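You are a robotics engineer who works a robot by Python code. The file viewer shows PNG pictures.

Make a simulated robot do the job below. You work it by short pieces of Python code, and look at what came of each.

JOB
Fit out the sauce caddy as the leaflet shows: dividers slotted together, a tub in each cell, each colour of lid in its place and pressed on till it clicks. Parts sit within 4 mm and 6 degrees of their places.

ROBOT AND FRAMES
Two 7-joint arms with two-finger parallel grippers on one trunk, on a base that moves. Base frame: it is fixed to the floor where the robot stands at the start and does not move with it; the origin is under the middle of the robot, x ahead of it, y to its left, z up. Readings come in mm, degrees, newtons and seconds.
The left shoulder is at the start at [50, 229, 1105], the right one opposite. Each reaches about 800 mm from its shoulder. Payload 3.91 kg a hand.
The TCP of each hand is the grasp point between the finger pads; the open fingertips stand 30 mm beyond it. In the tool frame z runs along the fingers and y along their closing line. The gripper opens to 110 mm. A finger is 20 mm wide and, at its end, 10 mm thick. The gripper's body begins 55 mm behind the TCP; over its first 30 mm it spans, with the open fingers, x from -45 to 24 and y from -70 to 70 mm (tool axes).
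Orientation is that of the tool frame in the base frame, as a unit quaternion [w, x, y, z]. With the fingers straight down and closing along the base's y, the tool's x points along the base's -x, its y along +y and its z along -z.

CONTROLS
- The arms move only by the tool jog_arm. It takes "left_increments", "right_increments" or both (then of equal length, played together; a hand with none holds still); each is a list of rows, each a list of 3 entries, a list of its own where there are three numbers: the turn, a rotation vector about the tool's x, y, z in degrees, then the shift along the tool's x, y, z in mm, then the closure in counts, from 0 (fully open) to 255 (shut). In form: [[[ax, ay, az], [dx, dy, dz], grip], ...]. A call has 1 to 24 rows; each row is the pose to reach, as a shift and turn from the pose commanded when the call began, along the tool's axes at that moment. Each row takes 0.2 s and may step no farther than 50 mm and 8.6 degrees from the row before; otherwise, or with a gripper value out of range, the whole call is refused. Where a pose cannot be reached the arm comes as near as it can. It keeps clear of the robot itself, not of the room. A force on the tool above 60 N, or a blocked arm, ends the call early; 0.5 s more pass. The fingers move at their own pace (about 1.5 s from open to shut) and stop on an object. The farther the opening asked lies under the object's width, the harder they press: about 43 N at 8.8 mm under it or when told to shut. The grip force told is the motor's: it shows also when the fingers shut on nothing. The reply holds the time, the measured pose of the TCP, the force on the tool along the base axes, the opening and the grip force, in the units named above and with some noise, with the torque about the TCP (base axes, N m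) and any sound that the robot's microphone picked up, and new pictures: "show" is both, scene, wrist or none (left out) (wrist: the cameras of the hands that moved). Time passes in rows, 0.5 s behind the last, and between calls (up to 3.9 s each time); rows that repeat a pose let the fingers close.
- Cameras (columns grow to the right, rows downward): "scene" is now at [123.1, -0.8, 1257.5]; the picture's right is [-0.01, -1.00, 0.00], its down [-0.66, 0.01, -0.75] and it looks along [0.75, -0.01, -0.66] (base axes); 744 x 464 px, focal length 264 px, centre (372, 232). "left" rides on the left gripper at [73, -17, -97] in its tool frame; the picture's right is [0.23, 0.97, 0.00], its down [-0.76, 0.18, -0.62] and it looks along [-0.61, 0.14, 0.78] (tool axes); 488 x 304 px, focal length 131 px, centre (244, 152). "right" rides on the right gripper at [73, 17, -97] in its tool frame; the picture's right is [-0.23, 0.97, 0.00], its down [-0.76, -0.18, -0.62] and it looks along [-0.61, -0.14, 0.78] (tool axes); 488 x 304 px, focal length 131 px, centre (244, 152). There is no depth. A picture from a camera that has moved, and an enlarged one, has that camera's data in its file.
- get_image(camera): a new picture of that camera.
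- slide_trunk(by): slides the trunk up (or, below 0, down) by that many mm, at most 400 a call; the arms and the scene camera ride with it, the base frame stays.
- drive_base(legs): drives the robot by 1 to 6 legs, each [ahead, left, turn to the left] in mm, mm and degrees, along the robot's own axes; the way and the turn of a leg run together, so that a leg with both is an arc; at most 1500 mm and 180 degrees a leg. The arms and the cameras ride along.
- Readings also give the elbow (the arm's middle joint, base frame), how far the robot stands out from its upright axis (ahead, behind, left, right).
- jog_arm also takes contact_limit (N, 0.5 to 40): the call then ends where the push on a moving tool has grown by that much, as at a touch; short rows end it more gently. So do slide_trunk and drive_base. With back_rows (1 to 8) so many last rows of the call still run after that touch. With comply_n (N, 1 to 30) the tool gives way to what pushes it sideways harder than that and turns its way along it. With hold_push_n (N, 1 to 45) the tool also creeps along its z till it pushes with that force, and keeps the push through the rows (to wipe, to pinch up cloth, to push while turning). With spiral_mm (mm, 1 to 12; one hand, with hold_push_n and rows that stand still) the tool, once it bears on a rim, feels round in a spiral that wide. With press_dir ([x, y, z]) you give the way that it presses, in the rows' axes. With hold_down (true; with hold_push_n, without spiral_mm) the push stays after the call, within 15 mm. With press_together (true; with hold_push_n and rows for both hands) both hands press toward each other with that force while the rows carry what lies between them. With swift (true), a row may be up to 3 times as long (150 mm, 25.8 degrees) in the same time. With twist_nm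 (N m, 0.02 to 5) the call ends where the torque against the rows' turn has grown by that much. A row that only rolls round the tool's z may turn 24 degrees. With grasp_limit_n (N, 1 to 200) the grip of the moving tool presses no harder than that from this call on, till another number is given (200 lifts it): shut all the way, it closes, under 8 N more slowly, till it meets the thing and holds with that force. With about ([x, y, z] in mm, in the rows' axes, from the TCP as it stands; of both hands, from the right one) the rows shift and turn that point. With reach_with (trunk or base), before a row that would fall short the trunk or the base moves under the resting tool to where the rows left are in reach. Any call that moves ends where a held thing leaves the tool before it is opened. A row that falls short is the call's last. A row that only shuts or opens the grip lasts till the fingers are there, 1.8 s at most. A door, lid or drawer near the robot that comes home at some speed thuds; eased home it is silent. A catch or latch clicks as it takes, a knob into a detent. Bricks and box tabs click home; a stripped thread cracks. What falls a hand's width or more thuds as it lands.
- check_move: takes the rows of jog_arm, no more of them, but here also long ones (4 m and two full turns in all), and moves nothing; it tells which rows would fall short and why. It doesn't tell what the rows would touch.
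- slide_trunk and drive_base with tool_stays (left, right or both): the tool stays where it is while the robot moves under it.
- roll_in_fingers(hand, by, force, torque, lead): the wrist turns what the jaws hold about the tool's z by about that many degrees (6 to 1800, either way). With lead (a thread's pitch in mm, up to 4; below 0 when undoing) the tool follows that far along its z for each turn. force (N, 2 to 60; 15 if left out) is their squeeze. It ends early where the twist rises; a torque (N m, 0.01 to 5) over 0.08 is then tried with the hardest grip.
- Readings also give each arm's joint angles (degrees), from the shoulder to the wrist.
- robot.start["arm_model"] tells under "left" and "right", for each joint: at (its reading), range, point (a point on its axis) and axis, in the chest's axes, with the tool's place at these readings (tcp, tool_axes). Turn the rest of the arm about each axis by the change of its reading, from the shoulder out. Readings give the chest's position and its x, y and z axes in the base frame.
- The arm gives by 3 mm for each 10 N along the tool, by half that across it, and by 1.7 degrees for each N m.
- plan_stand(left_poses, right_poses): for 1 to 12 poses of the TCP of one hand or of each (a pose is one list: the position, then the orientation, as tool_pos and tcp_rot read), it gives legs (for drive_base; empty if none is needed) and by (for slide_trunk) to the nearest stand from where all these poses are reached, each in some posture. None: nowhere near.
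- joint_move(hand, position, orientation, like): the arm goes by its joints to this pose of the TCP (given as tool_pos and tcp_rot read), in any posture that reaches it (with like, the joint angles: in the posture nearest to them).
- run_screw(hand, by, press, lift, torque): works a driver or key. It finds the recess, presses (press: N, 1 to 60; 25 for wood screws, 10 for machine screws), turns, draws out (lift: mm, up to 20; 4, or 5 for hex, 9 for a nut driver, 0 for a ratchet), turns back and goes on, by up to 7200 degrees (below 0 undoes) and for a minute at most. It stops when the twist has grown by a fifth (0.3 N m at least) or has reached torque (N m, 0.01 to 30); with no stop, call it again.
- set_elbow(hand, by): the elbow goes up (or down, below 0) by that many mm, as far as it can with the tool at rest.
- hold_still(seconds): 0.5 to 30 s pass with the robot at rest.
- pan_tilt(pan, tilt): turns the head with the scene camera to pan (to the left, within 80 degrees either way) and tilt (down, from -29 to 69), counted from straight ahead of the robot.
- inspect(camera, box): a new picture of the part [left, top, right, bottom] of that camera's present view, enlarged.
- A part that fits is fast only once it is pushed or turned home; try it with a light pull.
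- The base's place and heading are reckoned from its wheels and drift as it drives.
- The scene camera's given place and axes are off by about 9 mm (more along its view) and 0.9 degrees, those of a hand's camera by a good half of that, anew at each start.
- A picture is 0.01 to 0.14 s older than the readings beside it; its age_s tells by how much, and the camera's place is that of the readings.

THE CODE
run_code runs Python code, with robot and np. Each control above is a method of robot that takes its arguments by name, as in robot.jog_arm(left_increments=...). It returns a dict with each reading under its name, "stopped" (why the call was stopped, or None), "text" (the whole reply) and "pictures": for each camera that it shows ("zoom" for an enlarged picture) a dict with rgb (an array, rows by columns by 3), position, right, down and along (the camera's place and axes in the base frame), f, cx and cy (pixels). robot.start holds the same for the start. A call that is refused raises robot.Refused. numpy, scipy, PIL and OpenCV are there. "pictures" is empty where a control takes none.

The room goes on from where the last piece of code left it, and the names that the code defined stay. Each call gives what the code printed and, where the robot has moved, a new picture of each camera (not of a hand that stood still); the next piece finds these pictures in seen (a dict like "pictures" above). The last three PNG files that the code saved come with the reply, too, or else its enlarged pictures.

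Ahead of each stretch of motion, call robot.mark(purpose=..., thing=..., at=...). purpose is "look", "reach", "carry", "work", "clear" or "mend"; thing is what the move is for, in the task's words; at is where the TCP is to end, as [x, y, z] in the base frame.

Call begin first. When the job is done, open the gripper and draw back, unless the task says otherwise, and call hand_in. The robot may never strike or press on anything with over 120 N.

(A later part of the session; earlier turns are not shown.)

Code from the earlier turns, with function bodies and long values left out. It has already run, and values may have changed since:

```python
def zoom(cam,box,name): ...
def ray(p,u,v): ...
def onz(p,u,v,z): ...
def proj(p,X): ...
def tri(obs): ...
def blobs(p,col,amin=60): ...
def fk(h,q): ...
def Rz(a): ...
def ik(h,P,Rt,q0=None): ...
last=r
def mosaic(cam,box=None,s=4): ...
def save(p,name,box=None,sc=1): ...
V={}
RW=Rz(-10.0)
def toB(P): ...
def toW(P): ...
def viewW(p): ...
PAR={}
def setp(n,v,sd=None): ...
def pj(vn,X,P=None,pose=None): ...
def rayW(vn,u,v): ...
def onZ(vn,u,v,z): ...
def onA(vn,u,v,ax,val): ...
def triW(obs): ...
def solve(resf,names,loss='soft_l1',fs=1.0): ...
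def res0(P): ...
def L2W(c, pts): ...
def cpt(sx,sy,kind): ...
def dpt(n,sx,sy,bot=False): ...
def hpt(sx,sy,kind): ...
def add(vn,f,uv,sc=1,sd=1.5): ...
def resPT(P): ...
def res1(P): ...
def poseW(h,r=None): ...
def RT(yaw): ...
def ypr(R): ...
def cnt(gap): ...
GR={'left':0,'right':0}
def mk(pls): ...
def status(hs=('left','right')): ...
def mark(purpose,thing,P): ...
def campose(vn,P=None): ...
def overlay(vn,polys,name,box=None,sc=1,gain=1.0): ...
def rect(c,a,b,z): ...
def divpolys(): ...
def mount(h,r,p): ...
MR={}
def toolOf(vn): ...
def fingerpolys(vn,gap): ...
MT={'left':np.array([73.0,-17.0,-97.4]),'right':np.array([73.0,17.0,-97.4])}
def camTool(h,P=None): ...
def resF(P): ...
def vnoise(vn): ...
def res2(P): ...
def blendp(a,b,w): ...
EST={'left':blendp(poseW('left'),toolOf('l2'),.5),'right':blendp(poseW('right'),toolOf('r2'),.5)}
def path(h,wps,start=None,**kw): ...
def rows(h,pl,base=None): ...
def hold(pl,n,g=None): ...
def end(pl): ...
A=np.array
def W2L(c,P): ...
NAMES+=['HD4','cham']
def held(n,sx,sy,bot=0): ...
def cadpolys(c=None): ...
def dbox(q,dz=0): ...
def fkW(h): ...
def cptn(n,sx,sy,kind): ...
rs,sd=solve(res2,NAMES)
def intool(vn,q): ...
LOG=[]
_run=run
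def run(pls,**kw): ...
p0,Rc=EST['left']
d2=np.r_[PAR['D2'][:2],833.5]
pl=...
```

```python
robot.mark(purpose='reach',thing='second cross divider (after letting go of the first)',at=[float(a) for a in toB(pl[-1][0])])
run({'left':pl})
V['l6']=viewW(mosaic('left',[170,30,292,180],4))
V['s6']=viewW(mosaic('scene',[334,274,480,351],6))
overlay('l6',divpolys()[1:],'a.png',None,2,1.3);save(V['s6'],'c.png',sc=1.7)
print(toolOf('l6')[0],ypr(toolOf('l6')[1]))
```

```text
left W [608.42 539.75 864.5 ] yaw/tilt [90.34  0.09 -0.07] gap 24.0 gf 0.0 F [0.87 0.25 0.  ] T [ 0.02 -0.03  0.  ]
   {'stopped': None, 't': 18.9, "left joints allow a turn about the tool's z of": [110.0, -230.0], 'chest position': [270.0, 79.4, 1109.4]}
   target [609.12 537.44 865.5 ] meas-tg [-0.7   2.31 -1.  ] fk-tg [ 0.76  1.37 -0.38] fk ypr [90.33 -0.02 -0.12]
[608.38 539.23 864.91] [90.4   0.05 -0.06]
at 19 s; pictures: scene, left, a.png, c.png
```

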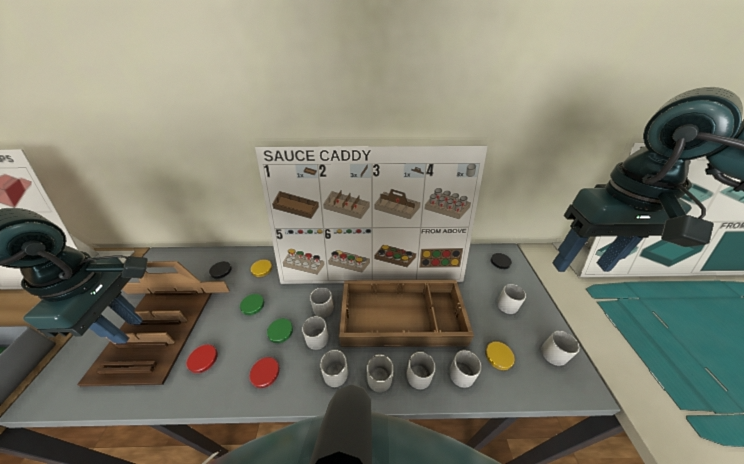

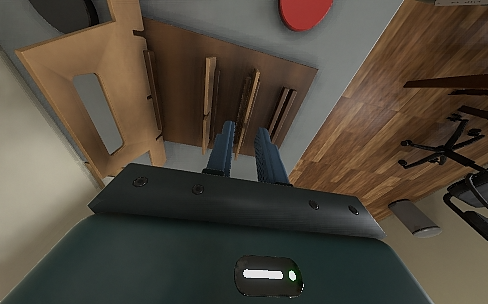

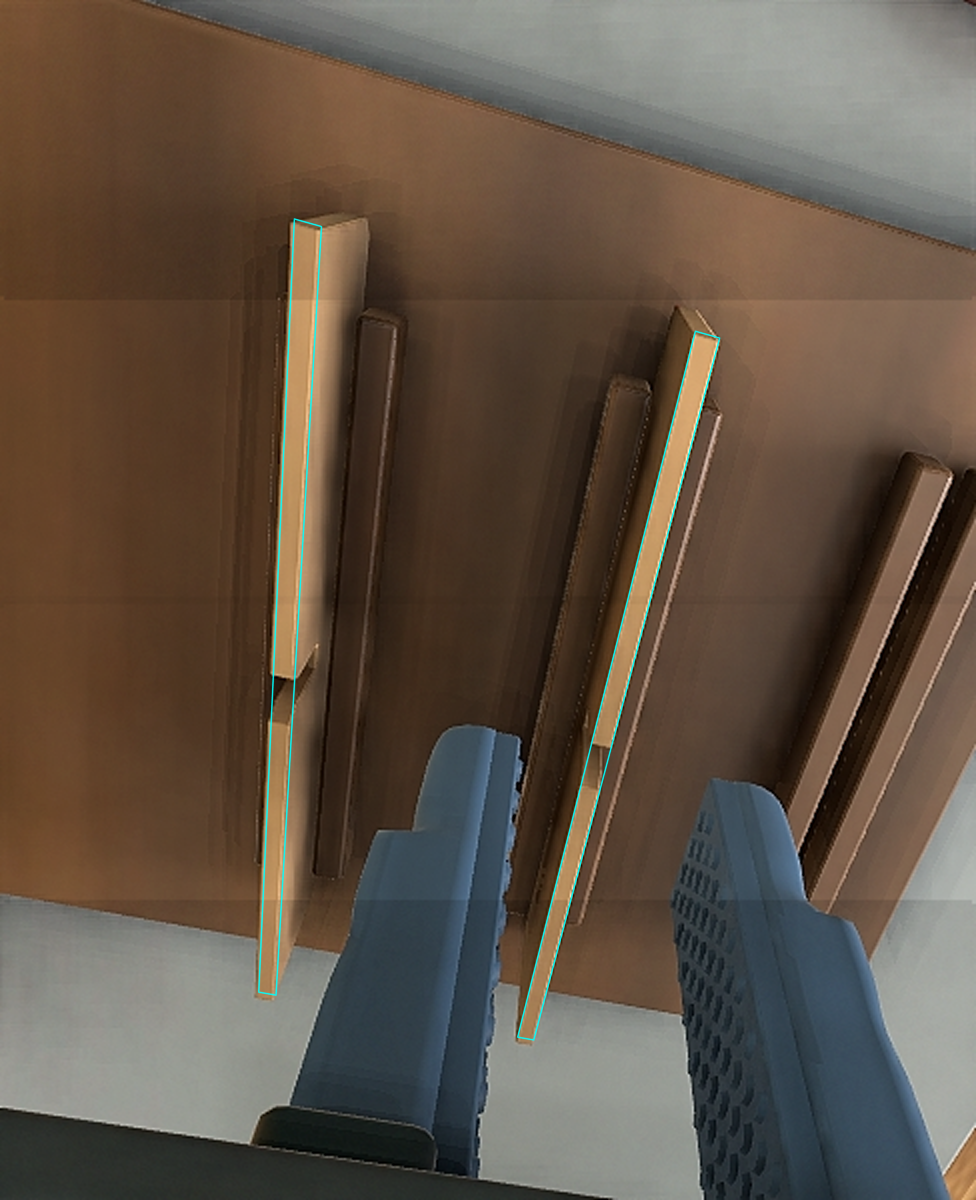

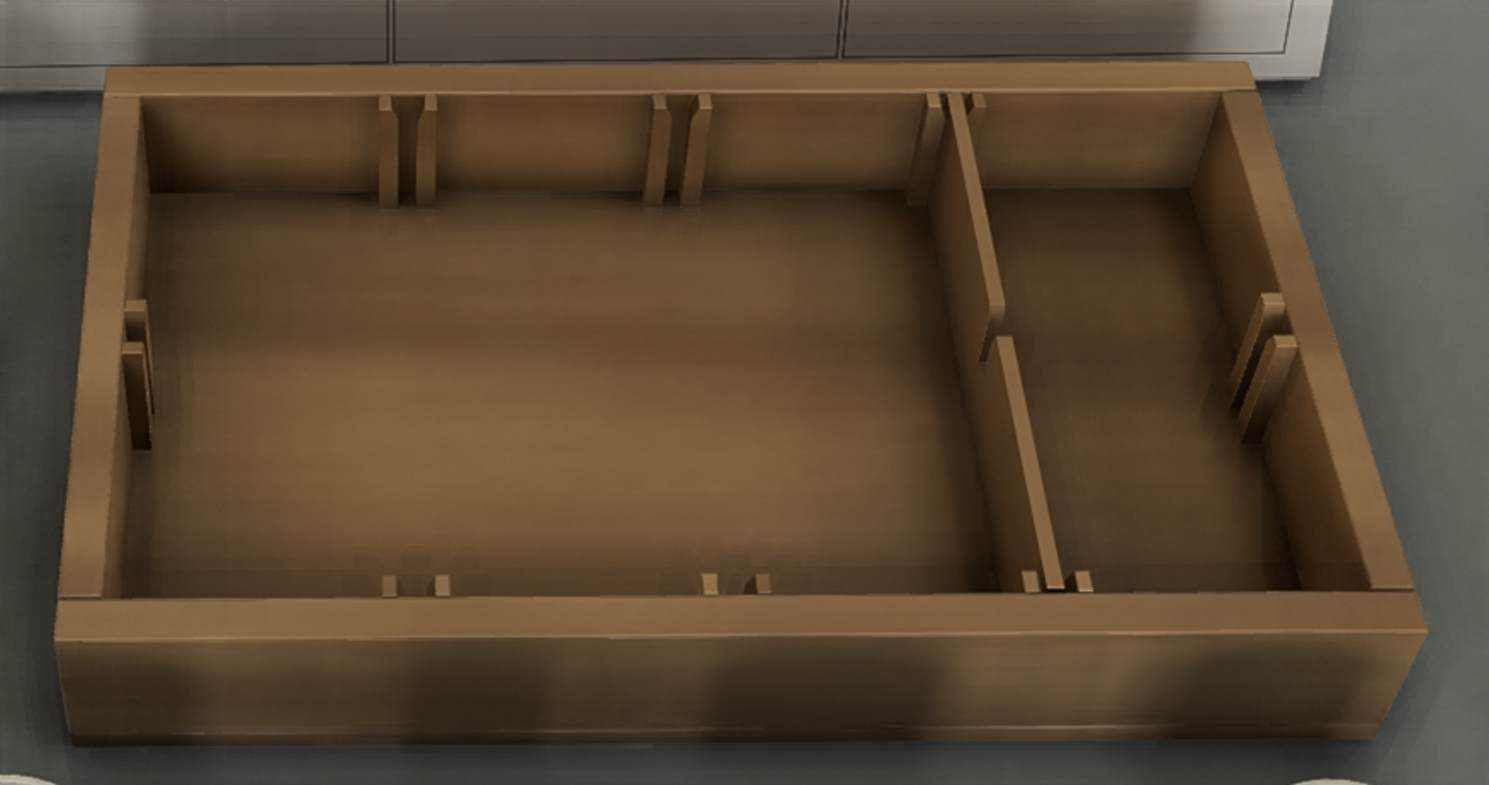

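```python
EST['left']=(A([608.6,538.9,864.9]),RT(90.35))
tg=A([609.1,537.4,833.5])
mark('reach','second cross divider',tg)
pl=hold(path('left',[(tg+[0,0,18],RT(90.35),14),(tg,RT(90.35),14)],blend=5,ease=1),1,255)
run({'left':pl})
def quick(h):
    p=viewW(dict(robot.get_image(camera=h)['pictures'][h]));R=p['R']@MR[h].T;return p['t']-R@MT[h],R
cq=quick('left');print(cq[0])
EST['left']=blendp(EST['left'],cq,.3)
p0=EST['left'][0]
c=PAR['cad5'];hv=L2W(c,[0,0,872])
pl=path('left',[(p0+[0,0,30],EST['left'][1],16),(p0+[0,-5,72],EST['left'][1],30),(hv+[0,8,36],RT(c[2]),44),(hv+[0,0,15],RT(c[2]),20),(hv,RT(c[2]),14)],blend=[5,35,22,5])
print(len(pl))
if 1<last['left_finger_gap']<4:
    mark('carry','second cross divider',hv)
    run({'left':pl})
    V['l7']=viewW(mosaic('left',[130,30,430,190],4))
    V['s7']=viewW(mosaic('scene',[334,274,480,351],6))
    save(V['l7'],'a.png');save(V['s7'],'c.png',sc=1.7)
```

```text
left W [609.96 535.05 832.5 ] yaw/tilt [90.34  0.25 -0.06] gap 2.4 gf 43.1 F [1.99 0.25 0.9 ] T [ 0.02 -0.11 -0.01]
   {'stopped': None, 't': 20.7, "left joints allow a turn about the tool's z of": [110.0, -230.0], 'chest position': [270.2, 79.4, 1109.4]}
   target [609.1 537.4 833.5] meas-tg [ 0.86 -2.35 -1.  ] fk-tg [ 0.8  -2.44  0.64] fk ypr [90.32  0.2  -0.01]
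[607.65 535.27 834.22]
19
left W [663.45  52.   871.7 ] yaw/tilt [-0.33 -0.11 -0.01] gap 2.4 gf 42.6 F [-0.55  0.82 -0.3 ] T [ 0.05  0.01 -0.01]
   {'stopped': None, 't': 24.8, "left joints allow a turn about the tool's z of": [70.0, -270.0], 'chest position': [268.8, 80.2, 1102.3]}
   target [663.33  52.29 872.  ] meas-tg [ 0.12 -0.29 -0.3 ] fk-tg [ 0.46  0.36 -1.72] fk ypr [-0.3  -0.14  0.01]
at 25 s; pictures: scene, left, a.png, c.png
```

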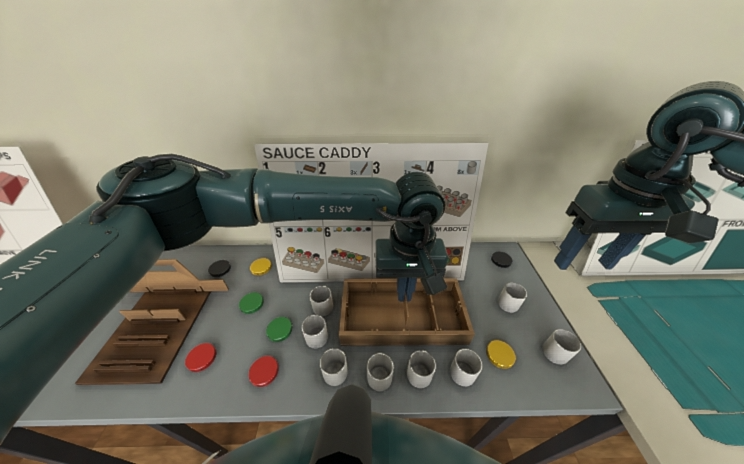

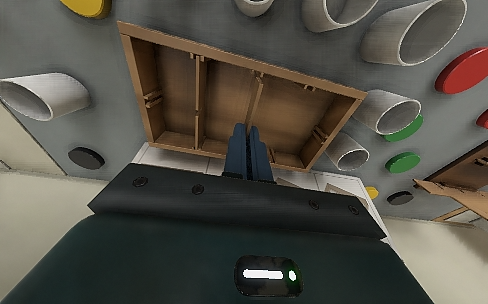

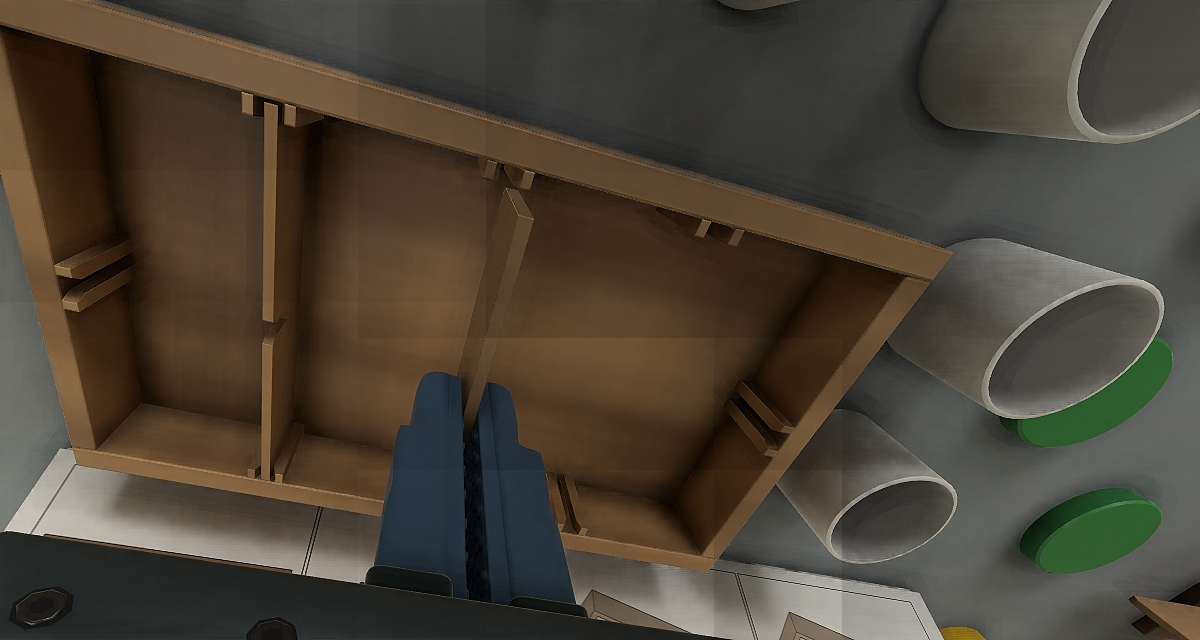

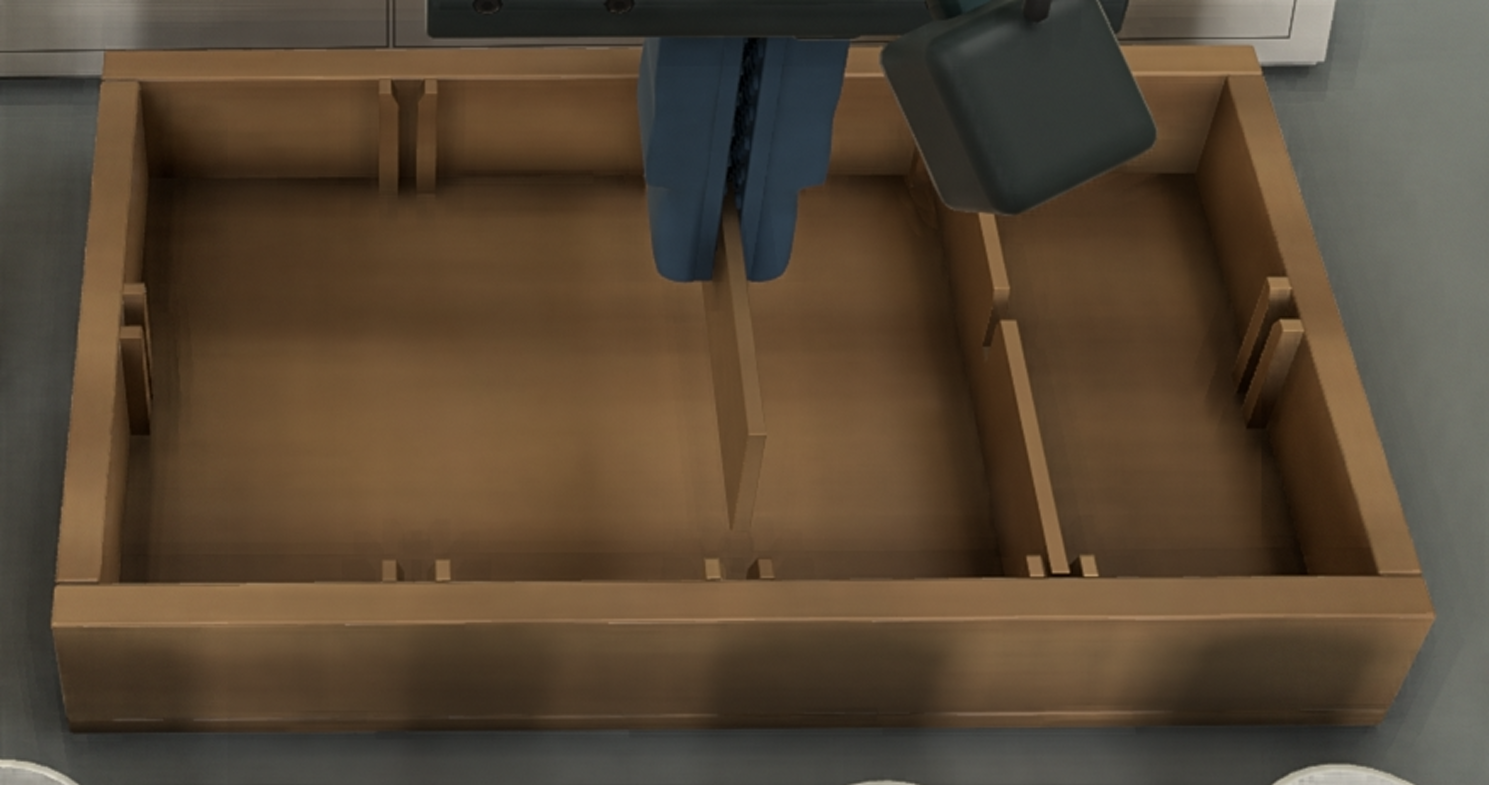

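```python
def snoise(vn): setp('v_'+vn,np.zeros(6),[.15,.15,.15,1,1,1]);NAMES.append('v_'+vn)
vnoise('l7');snoise('s7')
for sx,sy,k,u,v in [(1,-1,'o',76,463),(1,-1,'i',96,450),(-1,1,'o',953,254),(-1,1,'i',906,276),(1,1,'o',712,570),(1,1,'i',702,555),(1,-1,'f',142,402)]: add('l7',cptn('cad5',sx,sy,k),(u,v))
for sx,sy,k,u,v in [(1,1,'o',105,52),(1,-1,'o',1253,46),(-1,-1,'o',1434,616),(-1,1,'o',52,627),(1,1,'i',138,81),(1,-1,'i',1227,76),(-1,-1,'i',1381,576),(-1,1,'i',100,583)]: add('s7',cptn('cad5',sx,sy,k),(u,v),1.7)
setp('HD7',[665,52,858,0,0,-.3],[5,5,5,.3,.3,.3]);NAMES.append('HD7')
for vn,sc,l in [('l7',1,[(-1,-1,0,519,217),(-1,1,0,534,220),(-1,-1,1,504,187),(-1,1,1,518,190)]),('s7',1.7,[(-1,1,0,749,434),(-1,-1,0,766,434),(-1,1,1,733,530),(-1,-1,1,749,530)])]:
    for sx,sy,b,u,v in l: add(vn,held('HD7',sx,sy,b),(u,v),sc)
rs,sd=solve(res2,NAMES)
for n in('c_left','zt','cad5','cdim','ddim','HD7','v_l7','v_s7'): print(n,PAR[n],sd[n])
print(resPT(PAR)[-46:])
print(intool('l7',PAR['HD7']),'in caddy',W2L(PAR['cad5'],PAR['HD7'][:3]),toolOf('l7')[0])
q=PAR['HD7'];a,t,z,h=PAR['ddim'];ztop=PAR['zt'][0]+PAR['cdim'][3]
overlay('l7',cadpolys(PAR['cad5'])+[dbox(q),dbox(q,ztop-q[2])],'a.png',[200,50,800,600],2,1.5)
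for e in LOG: print(e)
```

```text
c_left [ 0.5   0.17  0.18 -1.52  1.23  5.07] [0.1  0.08 0.08 0.26 0.45 0.81]
zt [779.45] [1.21]
cad5 [663.14  52.19  -0.3 ] [0.49 0.35 0.09]
cdim [ 62.79 120.13   7.63  39.39   6.52] [0.14 0.21 0.09 0.74 0.83]
ddim [ 54.68   1.45 820.58  32.57] [0.14 0.05 1.01 0.54]
HD7 [666.22  52.5  859.64  -0.06   0.09  -0.3 ] [0.57 0.48 1.27 0.26 0.26 0.3 ]
v_l7 [-0.02  0.02 -0.01  0.17  0.11  0.34] [0.07 0.07 0.07 0.38 0.36 0.35]
v_s7 [-0.02  0.02  0.01  0.07 -0.27 -0.11] [0.09 0.08 0.09 0.78 0.79 0.68]
[ 0.49  0.47  0.26 -0.09 -0.25 -0.57  0.58 -0.38 -2.34  0.56 -0.61  0.03  0.05  0.25 -0.36  0.25  0.37  0.38  0.76 -0.06 -0.14 -0.9   0.16  0.23
 -0.22  0.06 -0.57 -0.37 -0.4   0.04 -0.05 -0.76 -0.05 -0.14  1.01  0.61 -0.31  0.76 -0.04 -0.25  0.11 -0.3   0.08  0.42  0.32  0.37]
[-2.82  0.28 12.48] in caddy [  3.07   0.32 859.64] [663.39  52.23 872.12]
{'h': 'left', 'tg': array([609.12, 537.44, 865.5 ]), 'm': array([608.42, 539.75, 864.5 ]), 'fk': array([609.88, 538.82, 865.12]), 'q': [85.7, 86.6, -95.9, 114.6, -94.4, 80.8, -61.3]}
{'h': 'left', 'tg': array([609.1, 537.4, 833.5]), 'm': array([609.96, 535.05, 832.5 ]), 'fk': array([609.9 , 534.96, 834.14]), 'q': [82.0, 85.2, -97.9, 113.9, -97.3, 75.6, -60.0]}
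{'h': 'left', 'tg': array([663.33,  52.29, 872.  ]), 'm': array([663.45,  52.  , 871.7 ]), 'fk': array([663.79,  52.65, 870.28]), 'q': [88.8, 2.2, -96.2, 85.7, -90.6, 83.7, -96.7]}
at 25 s; pictures: a.png
```

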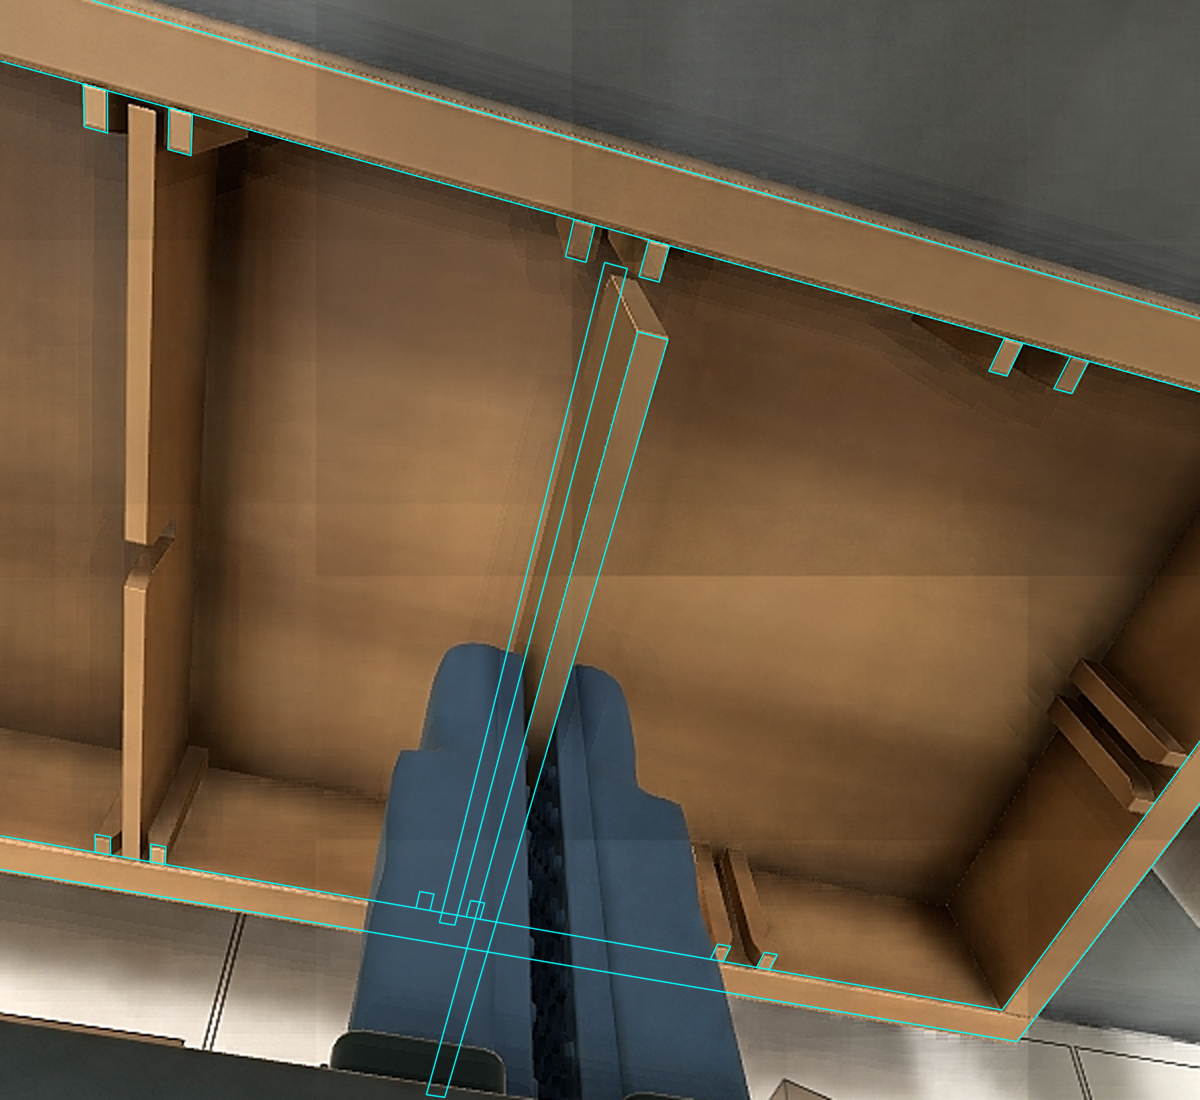

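```python
p0,Rc=EST['left']
tg=p0+[-3.6,-0.5,-42.5]
mark('carry','second cross divider',tg)
pl=path('left',[(p0+[-3.6,-0.5,-4],RT(-.3),4),(tg,RT(-.3),5)],blend=1,ease=0.5)
run({'left':pl},contact_limit=6)
V['l8']=viewW(mosaic('left',[130,30,430,190],4))
V['s8']=viewW(mosaic('scene',[334,274,480,351],6))
save(V['l8'],'a.png');save(V['s8'],'c.png',sc=1.7);print(toolOf('l8')[0])
```

```text
left W [659.57  51.52 831.3 ] yaw/tilt [-0.21  0.11  0.01] gap 2.4 gf 42.9 F [1.4  0.14 4.  ] T [ 0.01  0.05 -0.02]
   {'stopped': None, 't': 27.1, "left joints allow a turn about the tool's z of": [70.0, -270.0], 'chest position': [268.8, 80.2, 1102.4]}
   target [659.77  51.69 829.39] meas-tg [-0.2  -0.17  1.9 ] fk-tg [ 0.53 -0.87  0.75] fk ypr [-0.26  0.02  0.01]
[660.8   51.59 832.05]
at 27 s; pictures: scene, left, a.png, c.png
```

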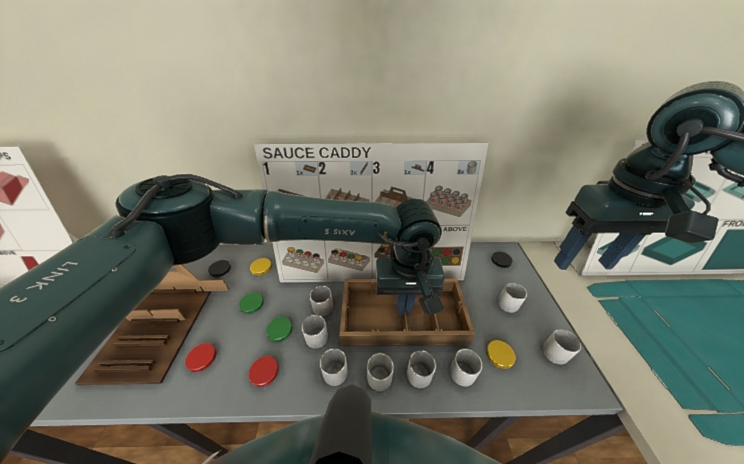

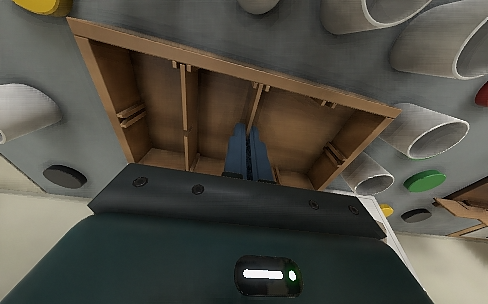

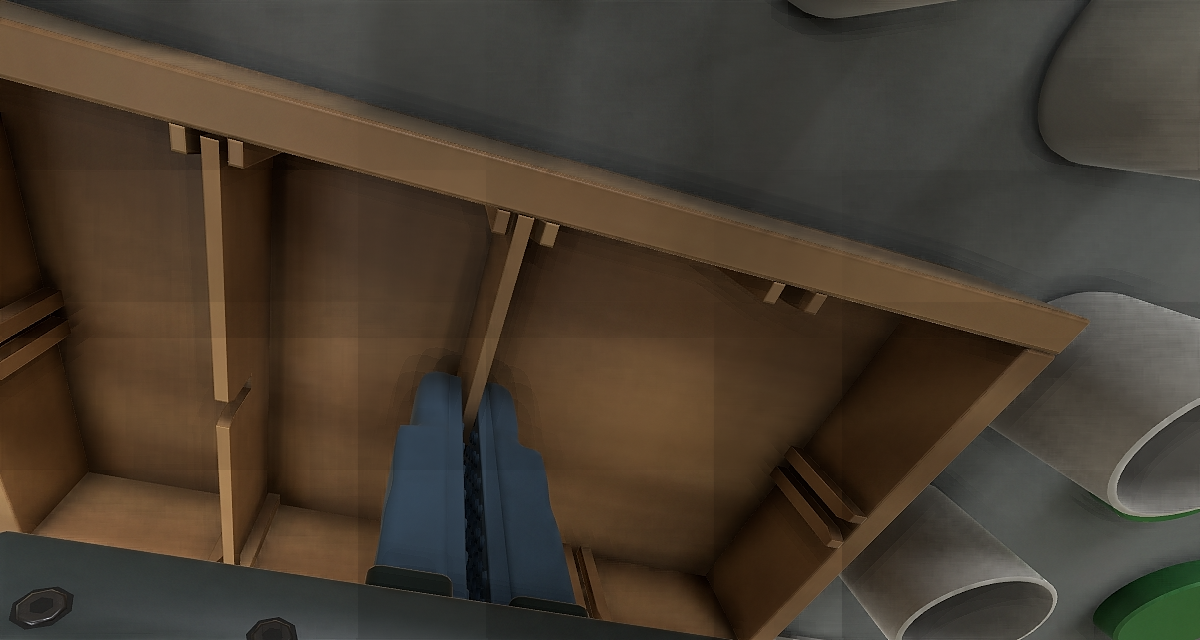

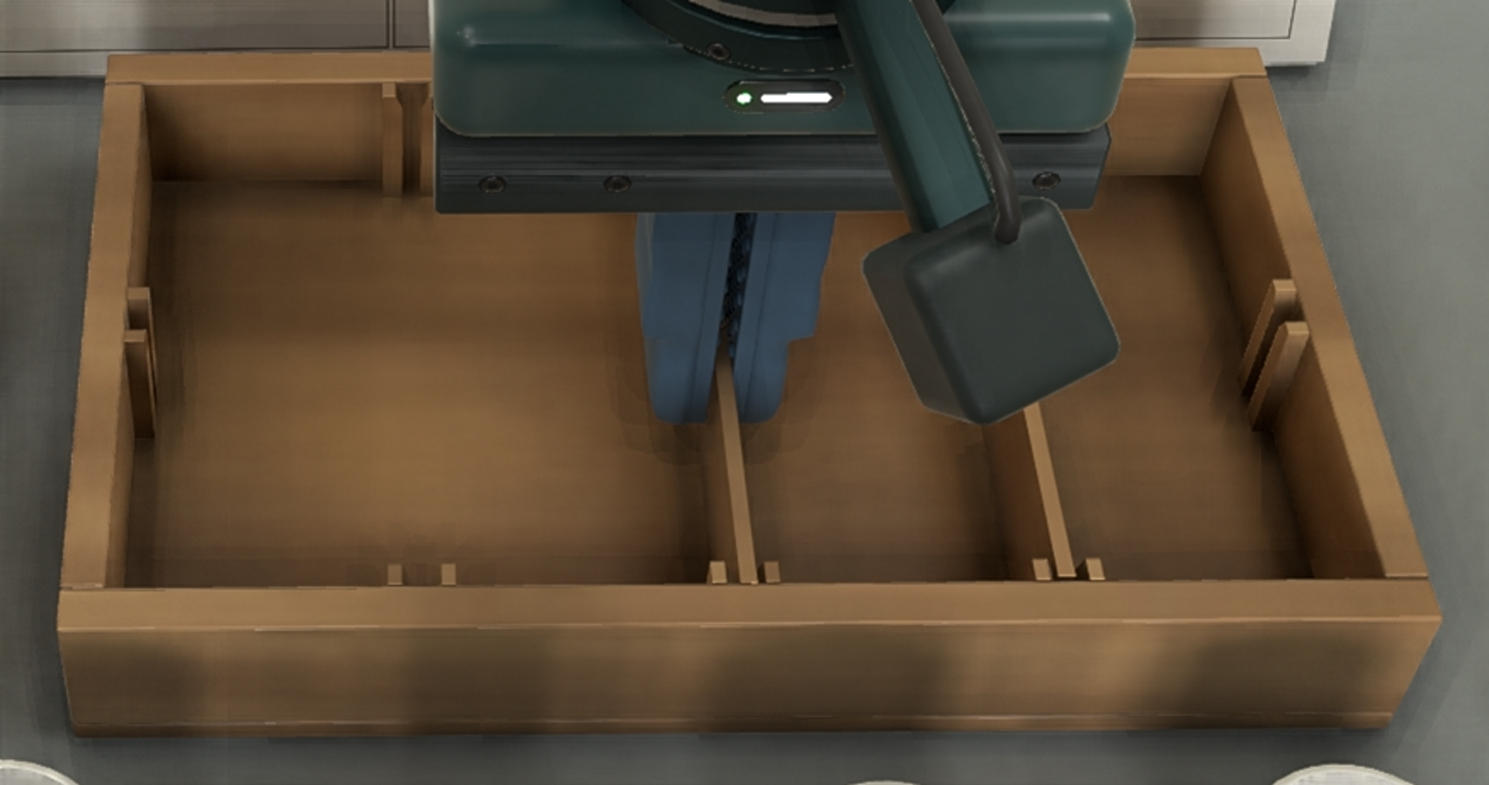

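```python
p0,Rc=EST['left']
pl=[(p0,Rc,cnt(24))];GR['left']=cnt(24)
d3=np.r_[PAR['D3'][:2],834.5]
pl+=path('left',[(p0+[0,0,58],Rc,28),(d3+[0,-12,62],RT(90.4),46),(d3+[0,0,42],RT(90.4),22),(d3+[0,0,24],RT(90.4),14)],blend=[22,20,5],start=end(pl),ease=1.2)
print(len(pl))
mark('reach','third cross divider (after letting go of the second)',pl[-1][0])
run({'left':pl})
V['l9']=viewW(mosaic('left',[170,30,292,180],4))
V['s9']=viewW(mosaic('scene',[334,274,480,351],6))
overlay('l9',divpolys()[2:],'a.png',None,2,1.3);save(V['s9'],'c.png',sc=1.7)
print(toolOf('l9')[0],ypr(toolOf('l9')[1]))
```

```text
19
left W [654.36 534.85 856.2 ] yaw/tilt [90.51  0.18 -0.15] gap 23.9 gf 0.2 F [ 0.56 -0.31 -0.7 ] T [ 0.04  0.02 -0.02]
   {'stopped': None, 't': 32.2, "left joints allow a turn about the tool's z of": [110.0, -230.0], 'chest position': [268.7, 80.7, 1106.7]}
   target [653.96 537.52 858.5 ] meas-tg [ 0.41 -2.67 -2.3 ] fk-tg [-0.54 -1.24 -2.07] fk ypr [90.47  0.01 -0.29]
[653.63 536.48 857.58] [90.55  0.15 -0.37]
at 32 s; pictures: scene, left, a.png, c.png
```

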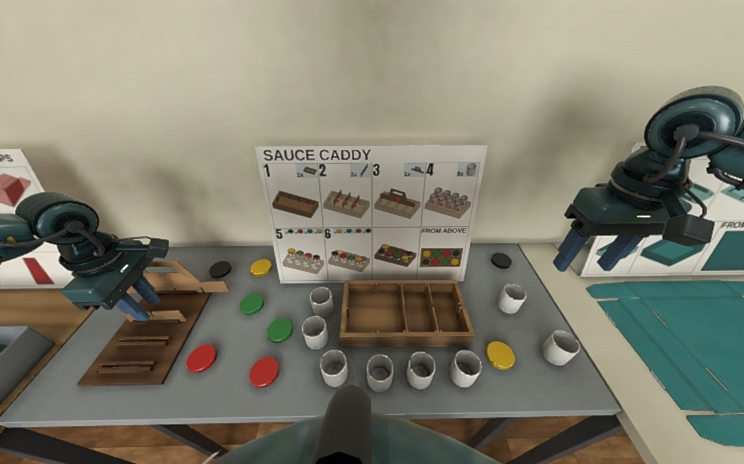

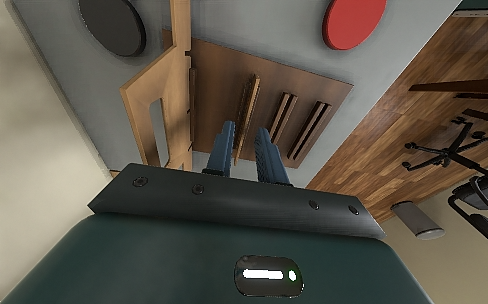

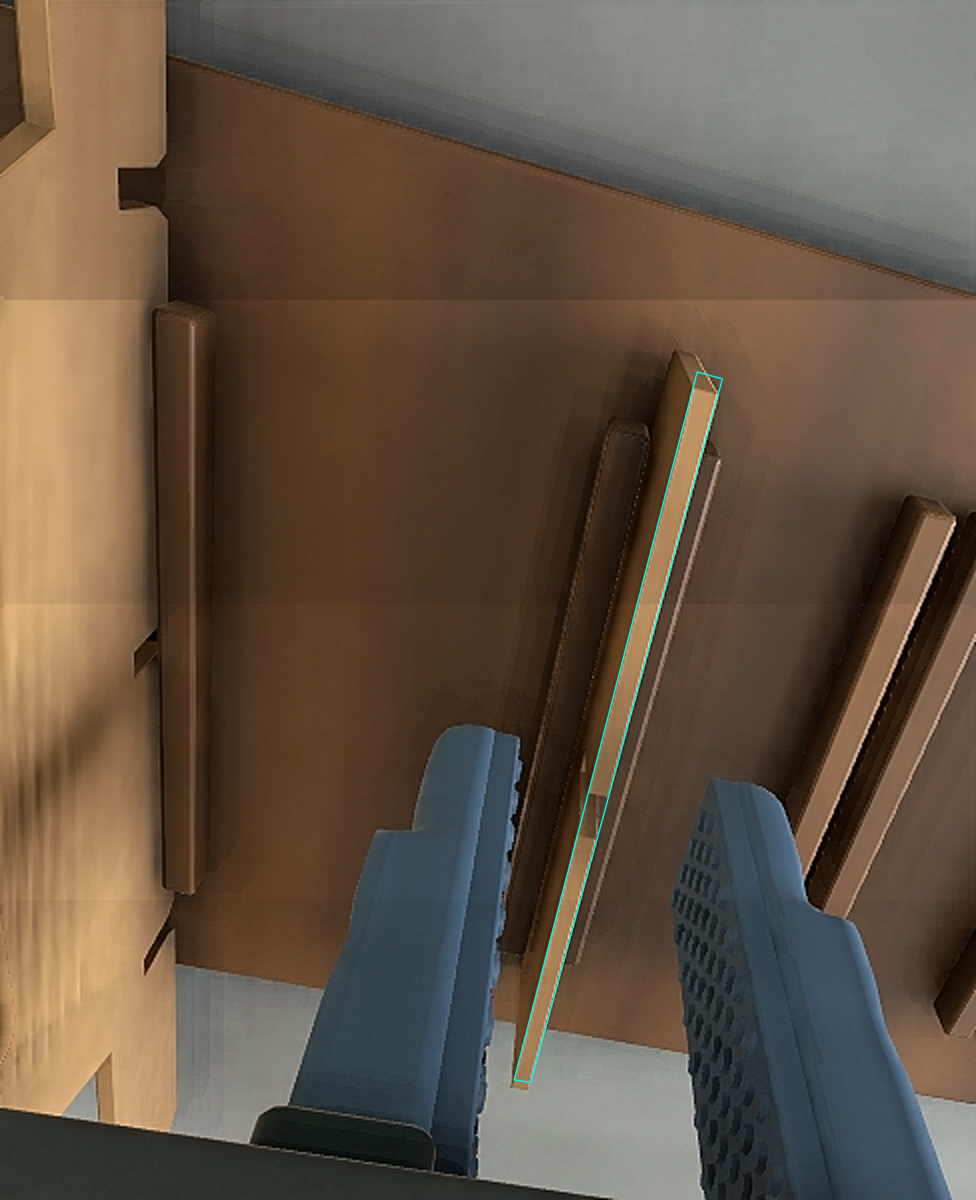

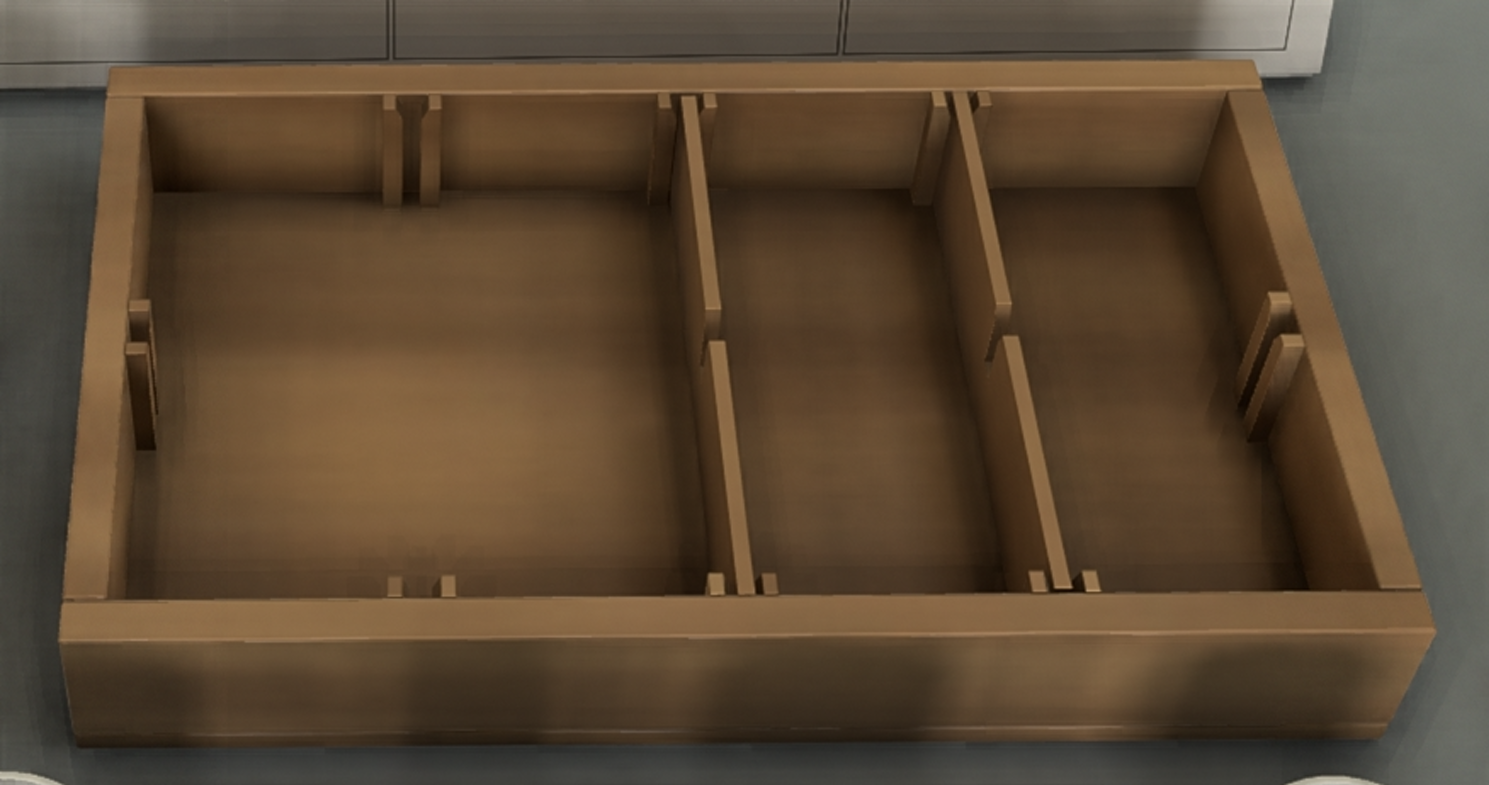

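```python
setp('cad9',PAR['cad5']);NAMES.append('cad9');vnoise('l8');snoise('s9')
for sx,sy,k,u,v in [(-1,1,'o',1089,322),(-1,1,'i',1025,347),(1,-1,'f',89,472)]: add('l8',cptn('cad9',sx,sy,k),(u,v))
for sx,sy,k,u,v in [(1,1,'o',110,68),(1,-1,'o',1254,60),(-1,-1,'o',1436,630),(-1,1,'o',59,643),(1,1,'i',143,97),(1,-1,'i',1228,90),(-1,-1,'i',1382,589),(-1,1,'i',107,599)]: add('s9',cptn('cad9',sx,sy,k),(u,v),1.7)
rs,sd=solve(res2,NAMES);print(PAR['cad9'],PAR['v_s9'])
EST['left']=(A([653.8,535.3,857.0]),RT(90.5))
tg=A([654.0,537.5,834.5])
mark('reach','third cross divider',tg)
pl=hold(path('left',[(tg+[0,0,14],RT(90.4),12),(tg,RT(90.4),12)],blend=5,ease=1),1,255)
run({'left':pl})
cq=quick('left');print(cq[0])
EST['left']=blendp(EST['left'],cq,.3)
p0=EST['left'][0]
c=PAR['cad9'];hv=L2W(c,[0,57,871])
pl=path('left',[(p0+[0,0,30],EST['left'][1],16),(p0+[-15,-5,72],EST['left'][1],30),(hv+[0,8,36],RT(c[2]),44),(hv+[0,0,15],RT(c[2]),20),(hv,RT(c[2]),14)],blend=[5,35,22,5])
print(len(pl))
if 1<last['left_finger_gap']<4:
    mark('carry','third cross divider',hv)
    run({'left':pl})
    V['l10']=viewW(mosaic('left',[90,20,390,180],4))
    V['s10']=viewW(mosaic('scene',[334,274,480,351],6))
    save(V['l10'],'a.png');save(V['s10'],'c.png',sc=1.7)
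```

```text
[663.54  52.    -0.18] [ 0.04 -0.04  0.03 -0.18 -0.32  0.44]
left W [653.94 538.43 835.  ] yaw/tilt [90.43  0.18 -0.15] gap 2.0 gf 43.2 F [ 0.96 -0.24 -0.4 ] T [-0.01 -0.02 -0.03]
   {'stopped': None, 't': 33.9, "left joints allow a turn about the tool's z of": [110.0, -230.0], 'chest position': [268.7, 80.7, 1106.7]}
   target [654.  537.5 834.5] meas-tg [-0.06  0.93  0.5 ] fk-tg [-0.78  1.53 -0.03] fk ypr [90.49  0.07 -0.3 ]
[652.77 538.79 836.46]
19
left W [661.54 110.66 870.9 ] yaw/tilt [-0.33  0.12 -0.1 ] gap 2.0 gf 43.0 F [0.  0.  0.6] T [-0.02  0.03  0.02]
   {'stopped': None, 't': 38.1, "left joints allow a turn about the tool's z of": [70.0, -270.0], 'chest position': [269.9, 80.1, 1107.3]}
   target [663.72 109.   871.  ] meas-tg [-2.19  1.66 -0.1 ] fk-tg [-1.4   2.56 -0.82] fk ypr [-0.42  0.1  -0.13]
at 38 s; pictures: scene, left, a.png, c.png
```

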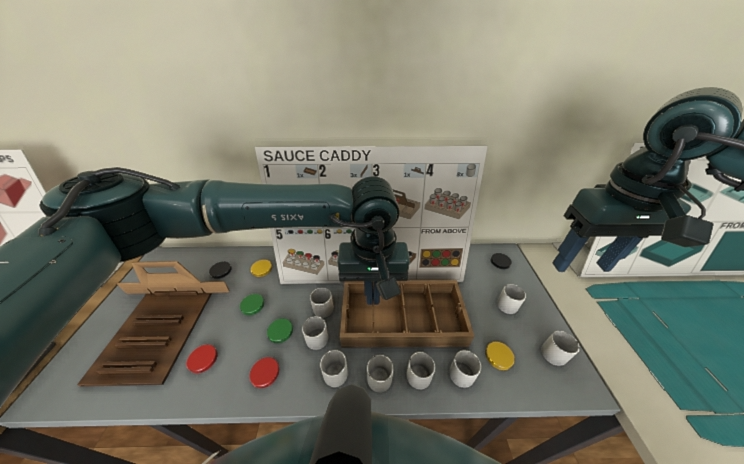

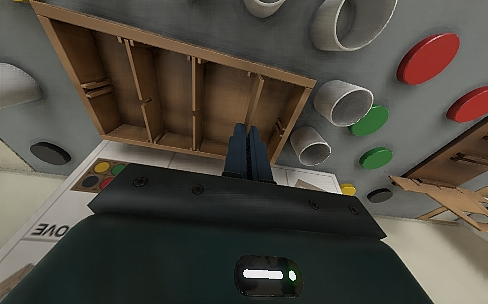

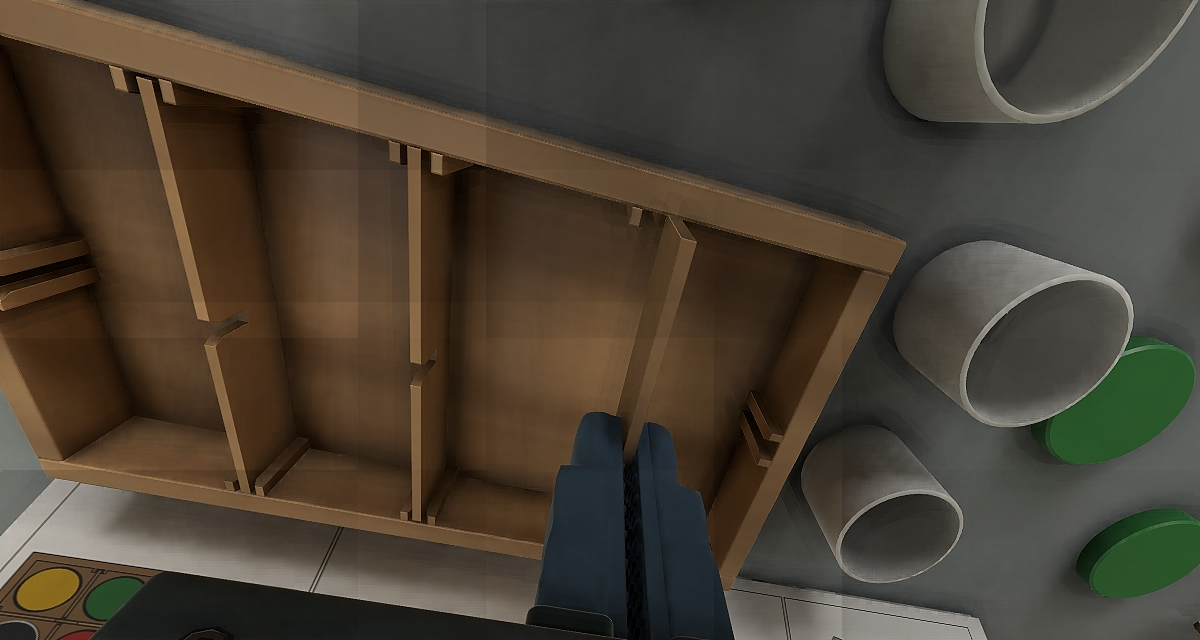

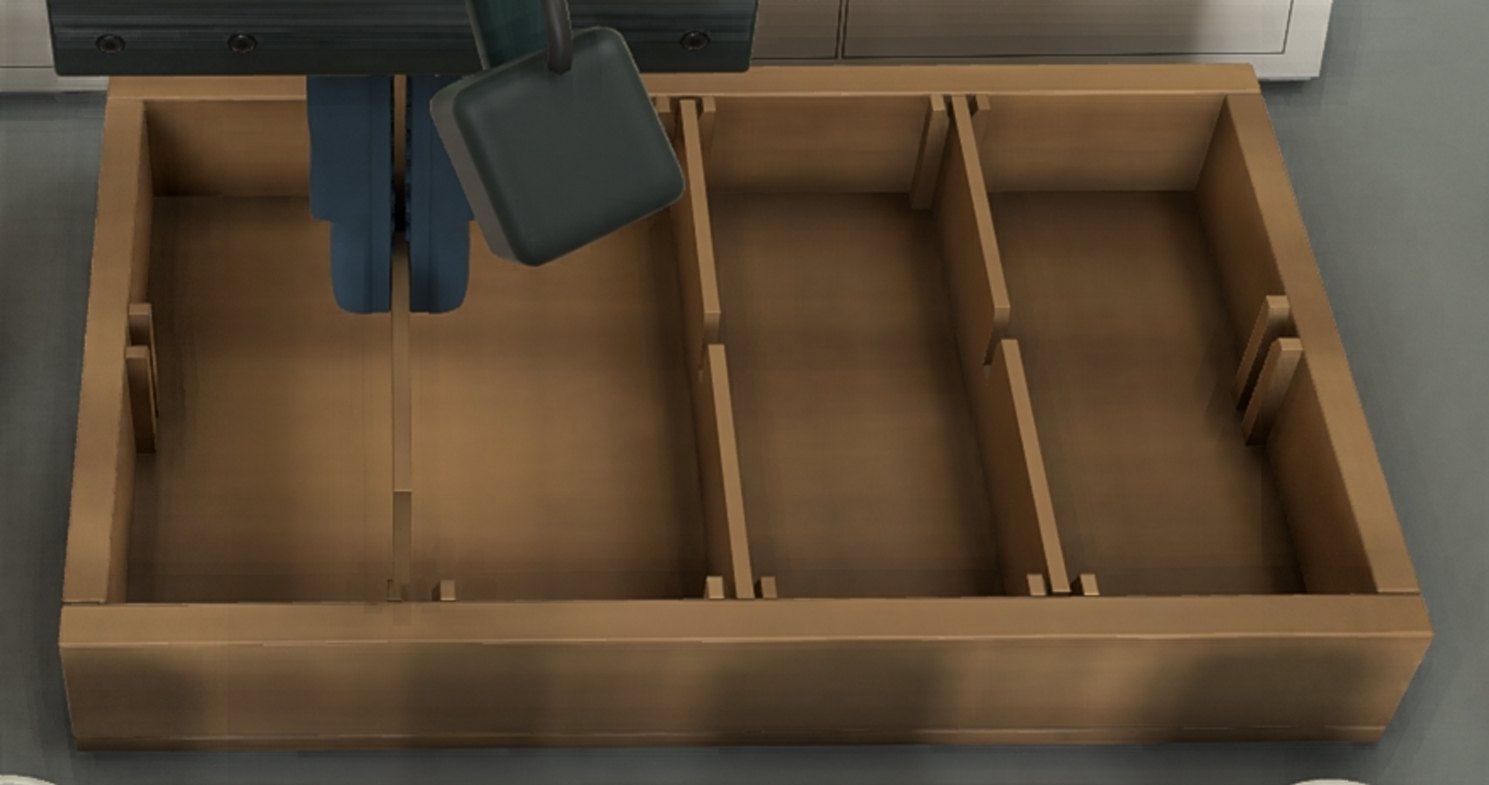

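```python
vnoise('l10');snoise('s10')
for sx,sy,k,u,v in [(1,-1,'o',47,476),(1,-1,'i',63,462),(-1,1,'o',907,242),(-1,1,'i',863,269),(1,-1,'f',133,416)]: add('l10',cptn('cad9',sx,sy,k),(u,v))
for sx,sy,k,u,v in [(1,-1,'o',1252,64),(-1,-1,'o',1433,633),(-1,1,'o',59,646),(1,1,'i',143,100),(1,-1,'i',1226,94),(-1,-1,'i',1379,593),(-1,1,'i',107,602)]: add('s10',cptn('cad9',sx,sy,k),(u,v),1.7)
setp('HD10',[661,111,856,0,0,-.3],[5,5,5,.3,.3,.3]);NAMES.append('HD10')
for vn,sc,l in [('l10',1,[(-1,-1,0,681,238),(-1,1,0,696,241),(-1,-1,1,667,214),(-1,1,1,681,217)]),('s10',1.7,[(-1,1,0,394,490),(-1,-1,0,411,490)])]:
    for sx,sy,b,u,v in l: add(vn,held('HD10',sx,sy,b),(u,v),sc)
rs,sd=solve(res2,NAMES)
for n in('c_left','zt','cad9','cdim','ddim','HD10','v_l10','v_s10'): print(n,PAR[n],sd[n])
print(resPT(PAR)[-36:])
print(intool('l10',PAR['HD10']),'in caddy',W2L(PAR['cad9'],PAR['HD10'][:3]),toolOf('l10')[0])
q=PAR['HD10'];a,t,z,h=PAR['ddim'];ztop=PAR['zt'][0]+PAR['cdim'][3]
overlay('l10',cadpolys(PAR['cad9'])+[dbox(q),dbox(q,ztop-q[2])],'a.png',[350,100,950,620],2,1.5)
```

```text
c_left [ 0.47  0.17  0.17 -1.5   1.15  4.97] [0.1  0.08 0.07 0.25 0.44 0.79]
zt [779.76] [1.18]
cad9 [663.35  51.41  -0.15] [0.59 0.5  0.11]
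cdim [ 62.8  120.09   7.64  39.31   6.59] [0.13 0.2  0.07 0.73 0.8 ]
ddim [ 54.68   1.45 820.68  32.54] [0.14 0.05 0.99 0.54]
HD10 [661.88 111.6  857.3    0.03  -0.04  -0.29] [0.62 0.58 1.36 0.27 0.26 0.3 ]
v_l10 [-0.    0.02  0.03  0.4   0.05  0.17] [0.08 0.07 0.07 0.43 0.39 0.38]
v_s10 [ 0.04 -0.   -0.02  0.13 -0.21  0.29] [0.09 0.09 0.1  0.8  0.8  0.7 ]
[-0.37  0.17 -0.16 -0.5  -0.28  0.72  0.34 -0.62  1.48 -0.03  0.13  0.2   0.47  0.01  0.03 -0.72  0.13  0.32 -0.4  -0.07 -0.39 -0.29 -0.36  0.16
  0.17 -0.08  0.14  0.57  0.55 -0.24 -0.77 -0.06  0.11  0.13  0.28  0.09]
[ 0.03  0.49 15.25] in caddy [ -1.64  60.19 857.3 ] [661.85 111.13 872.55]
at 38 s; pictures: a.png
```

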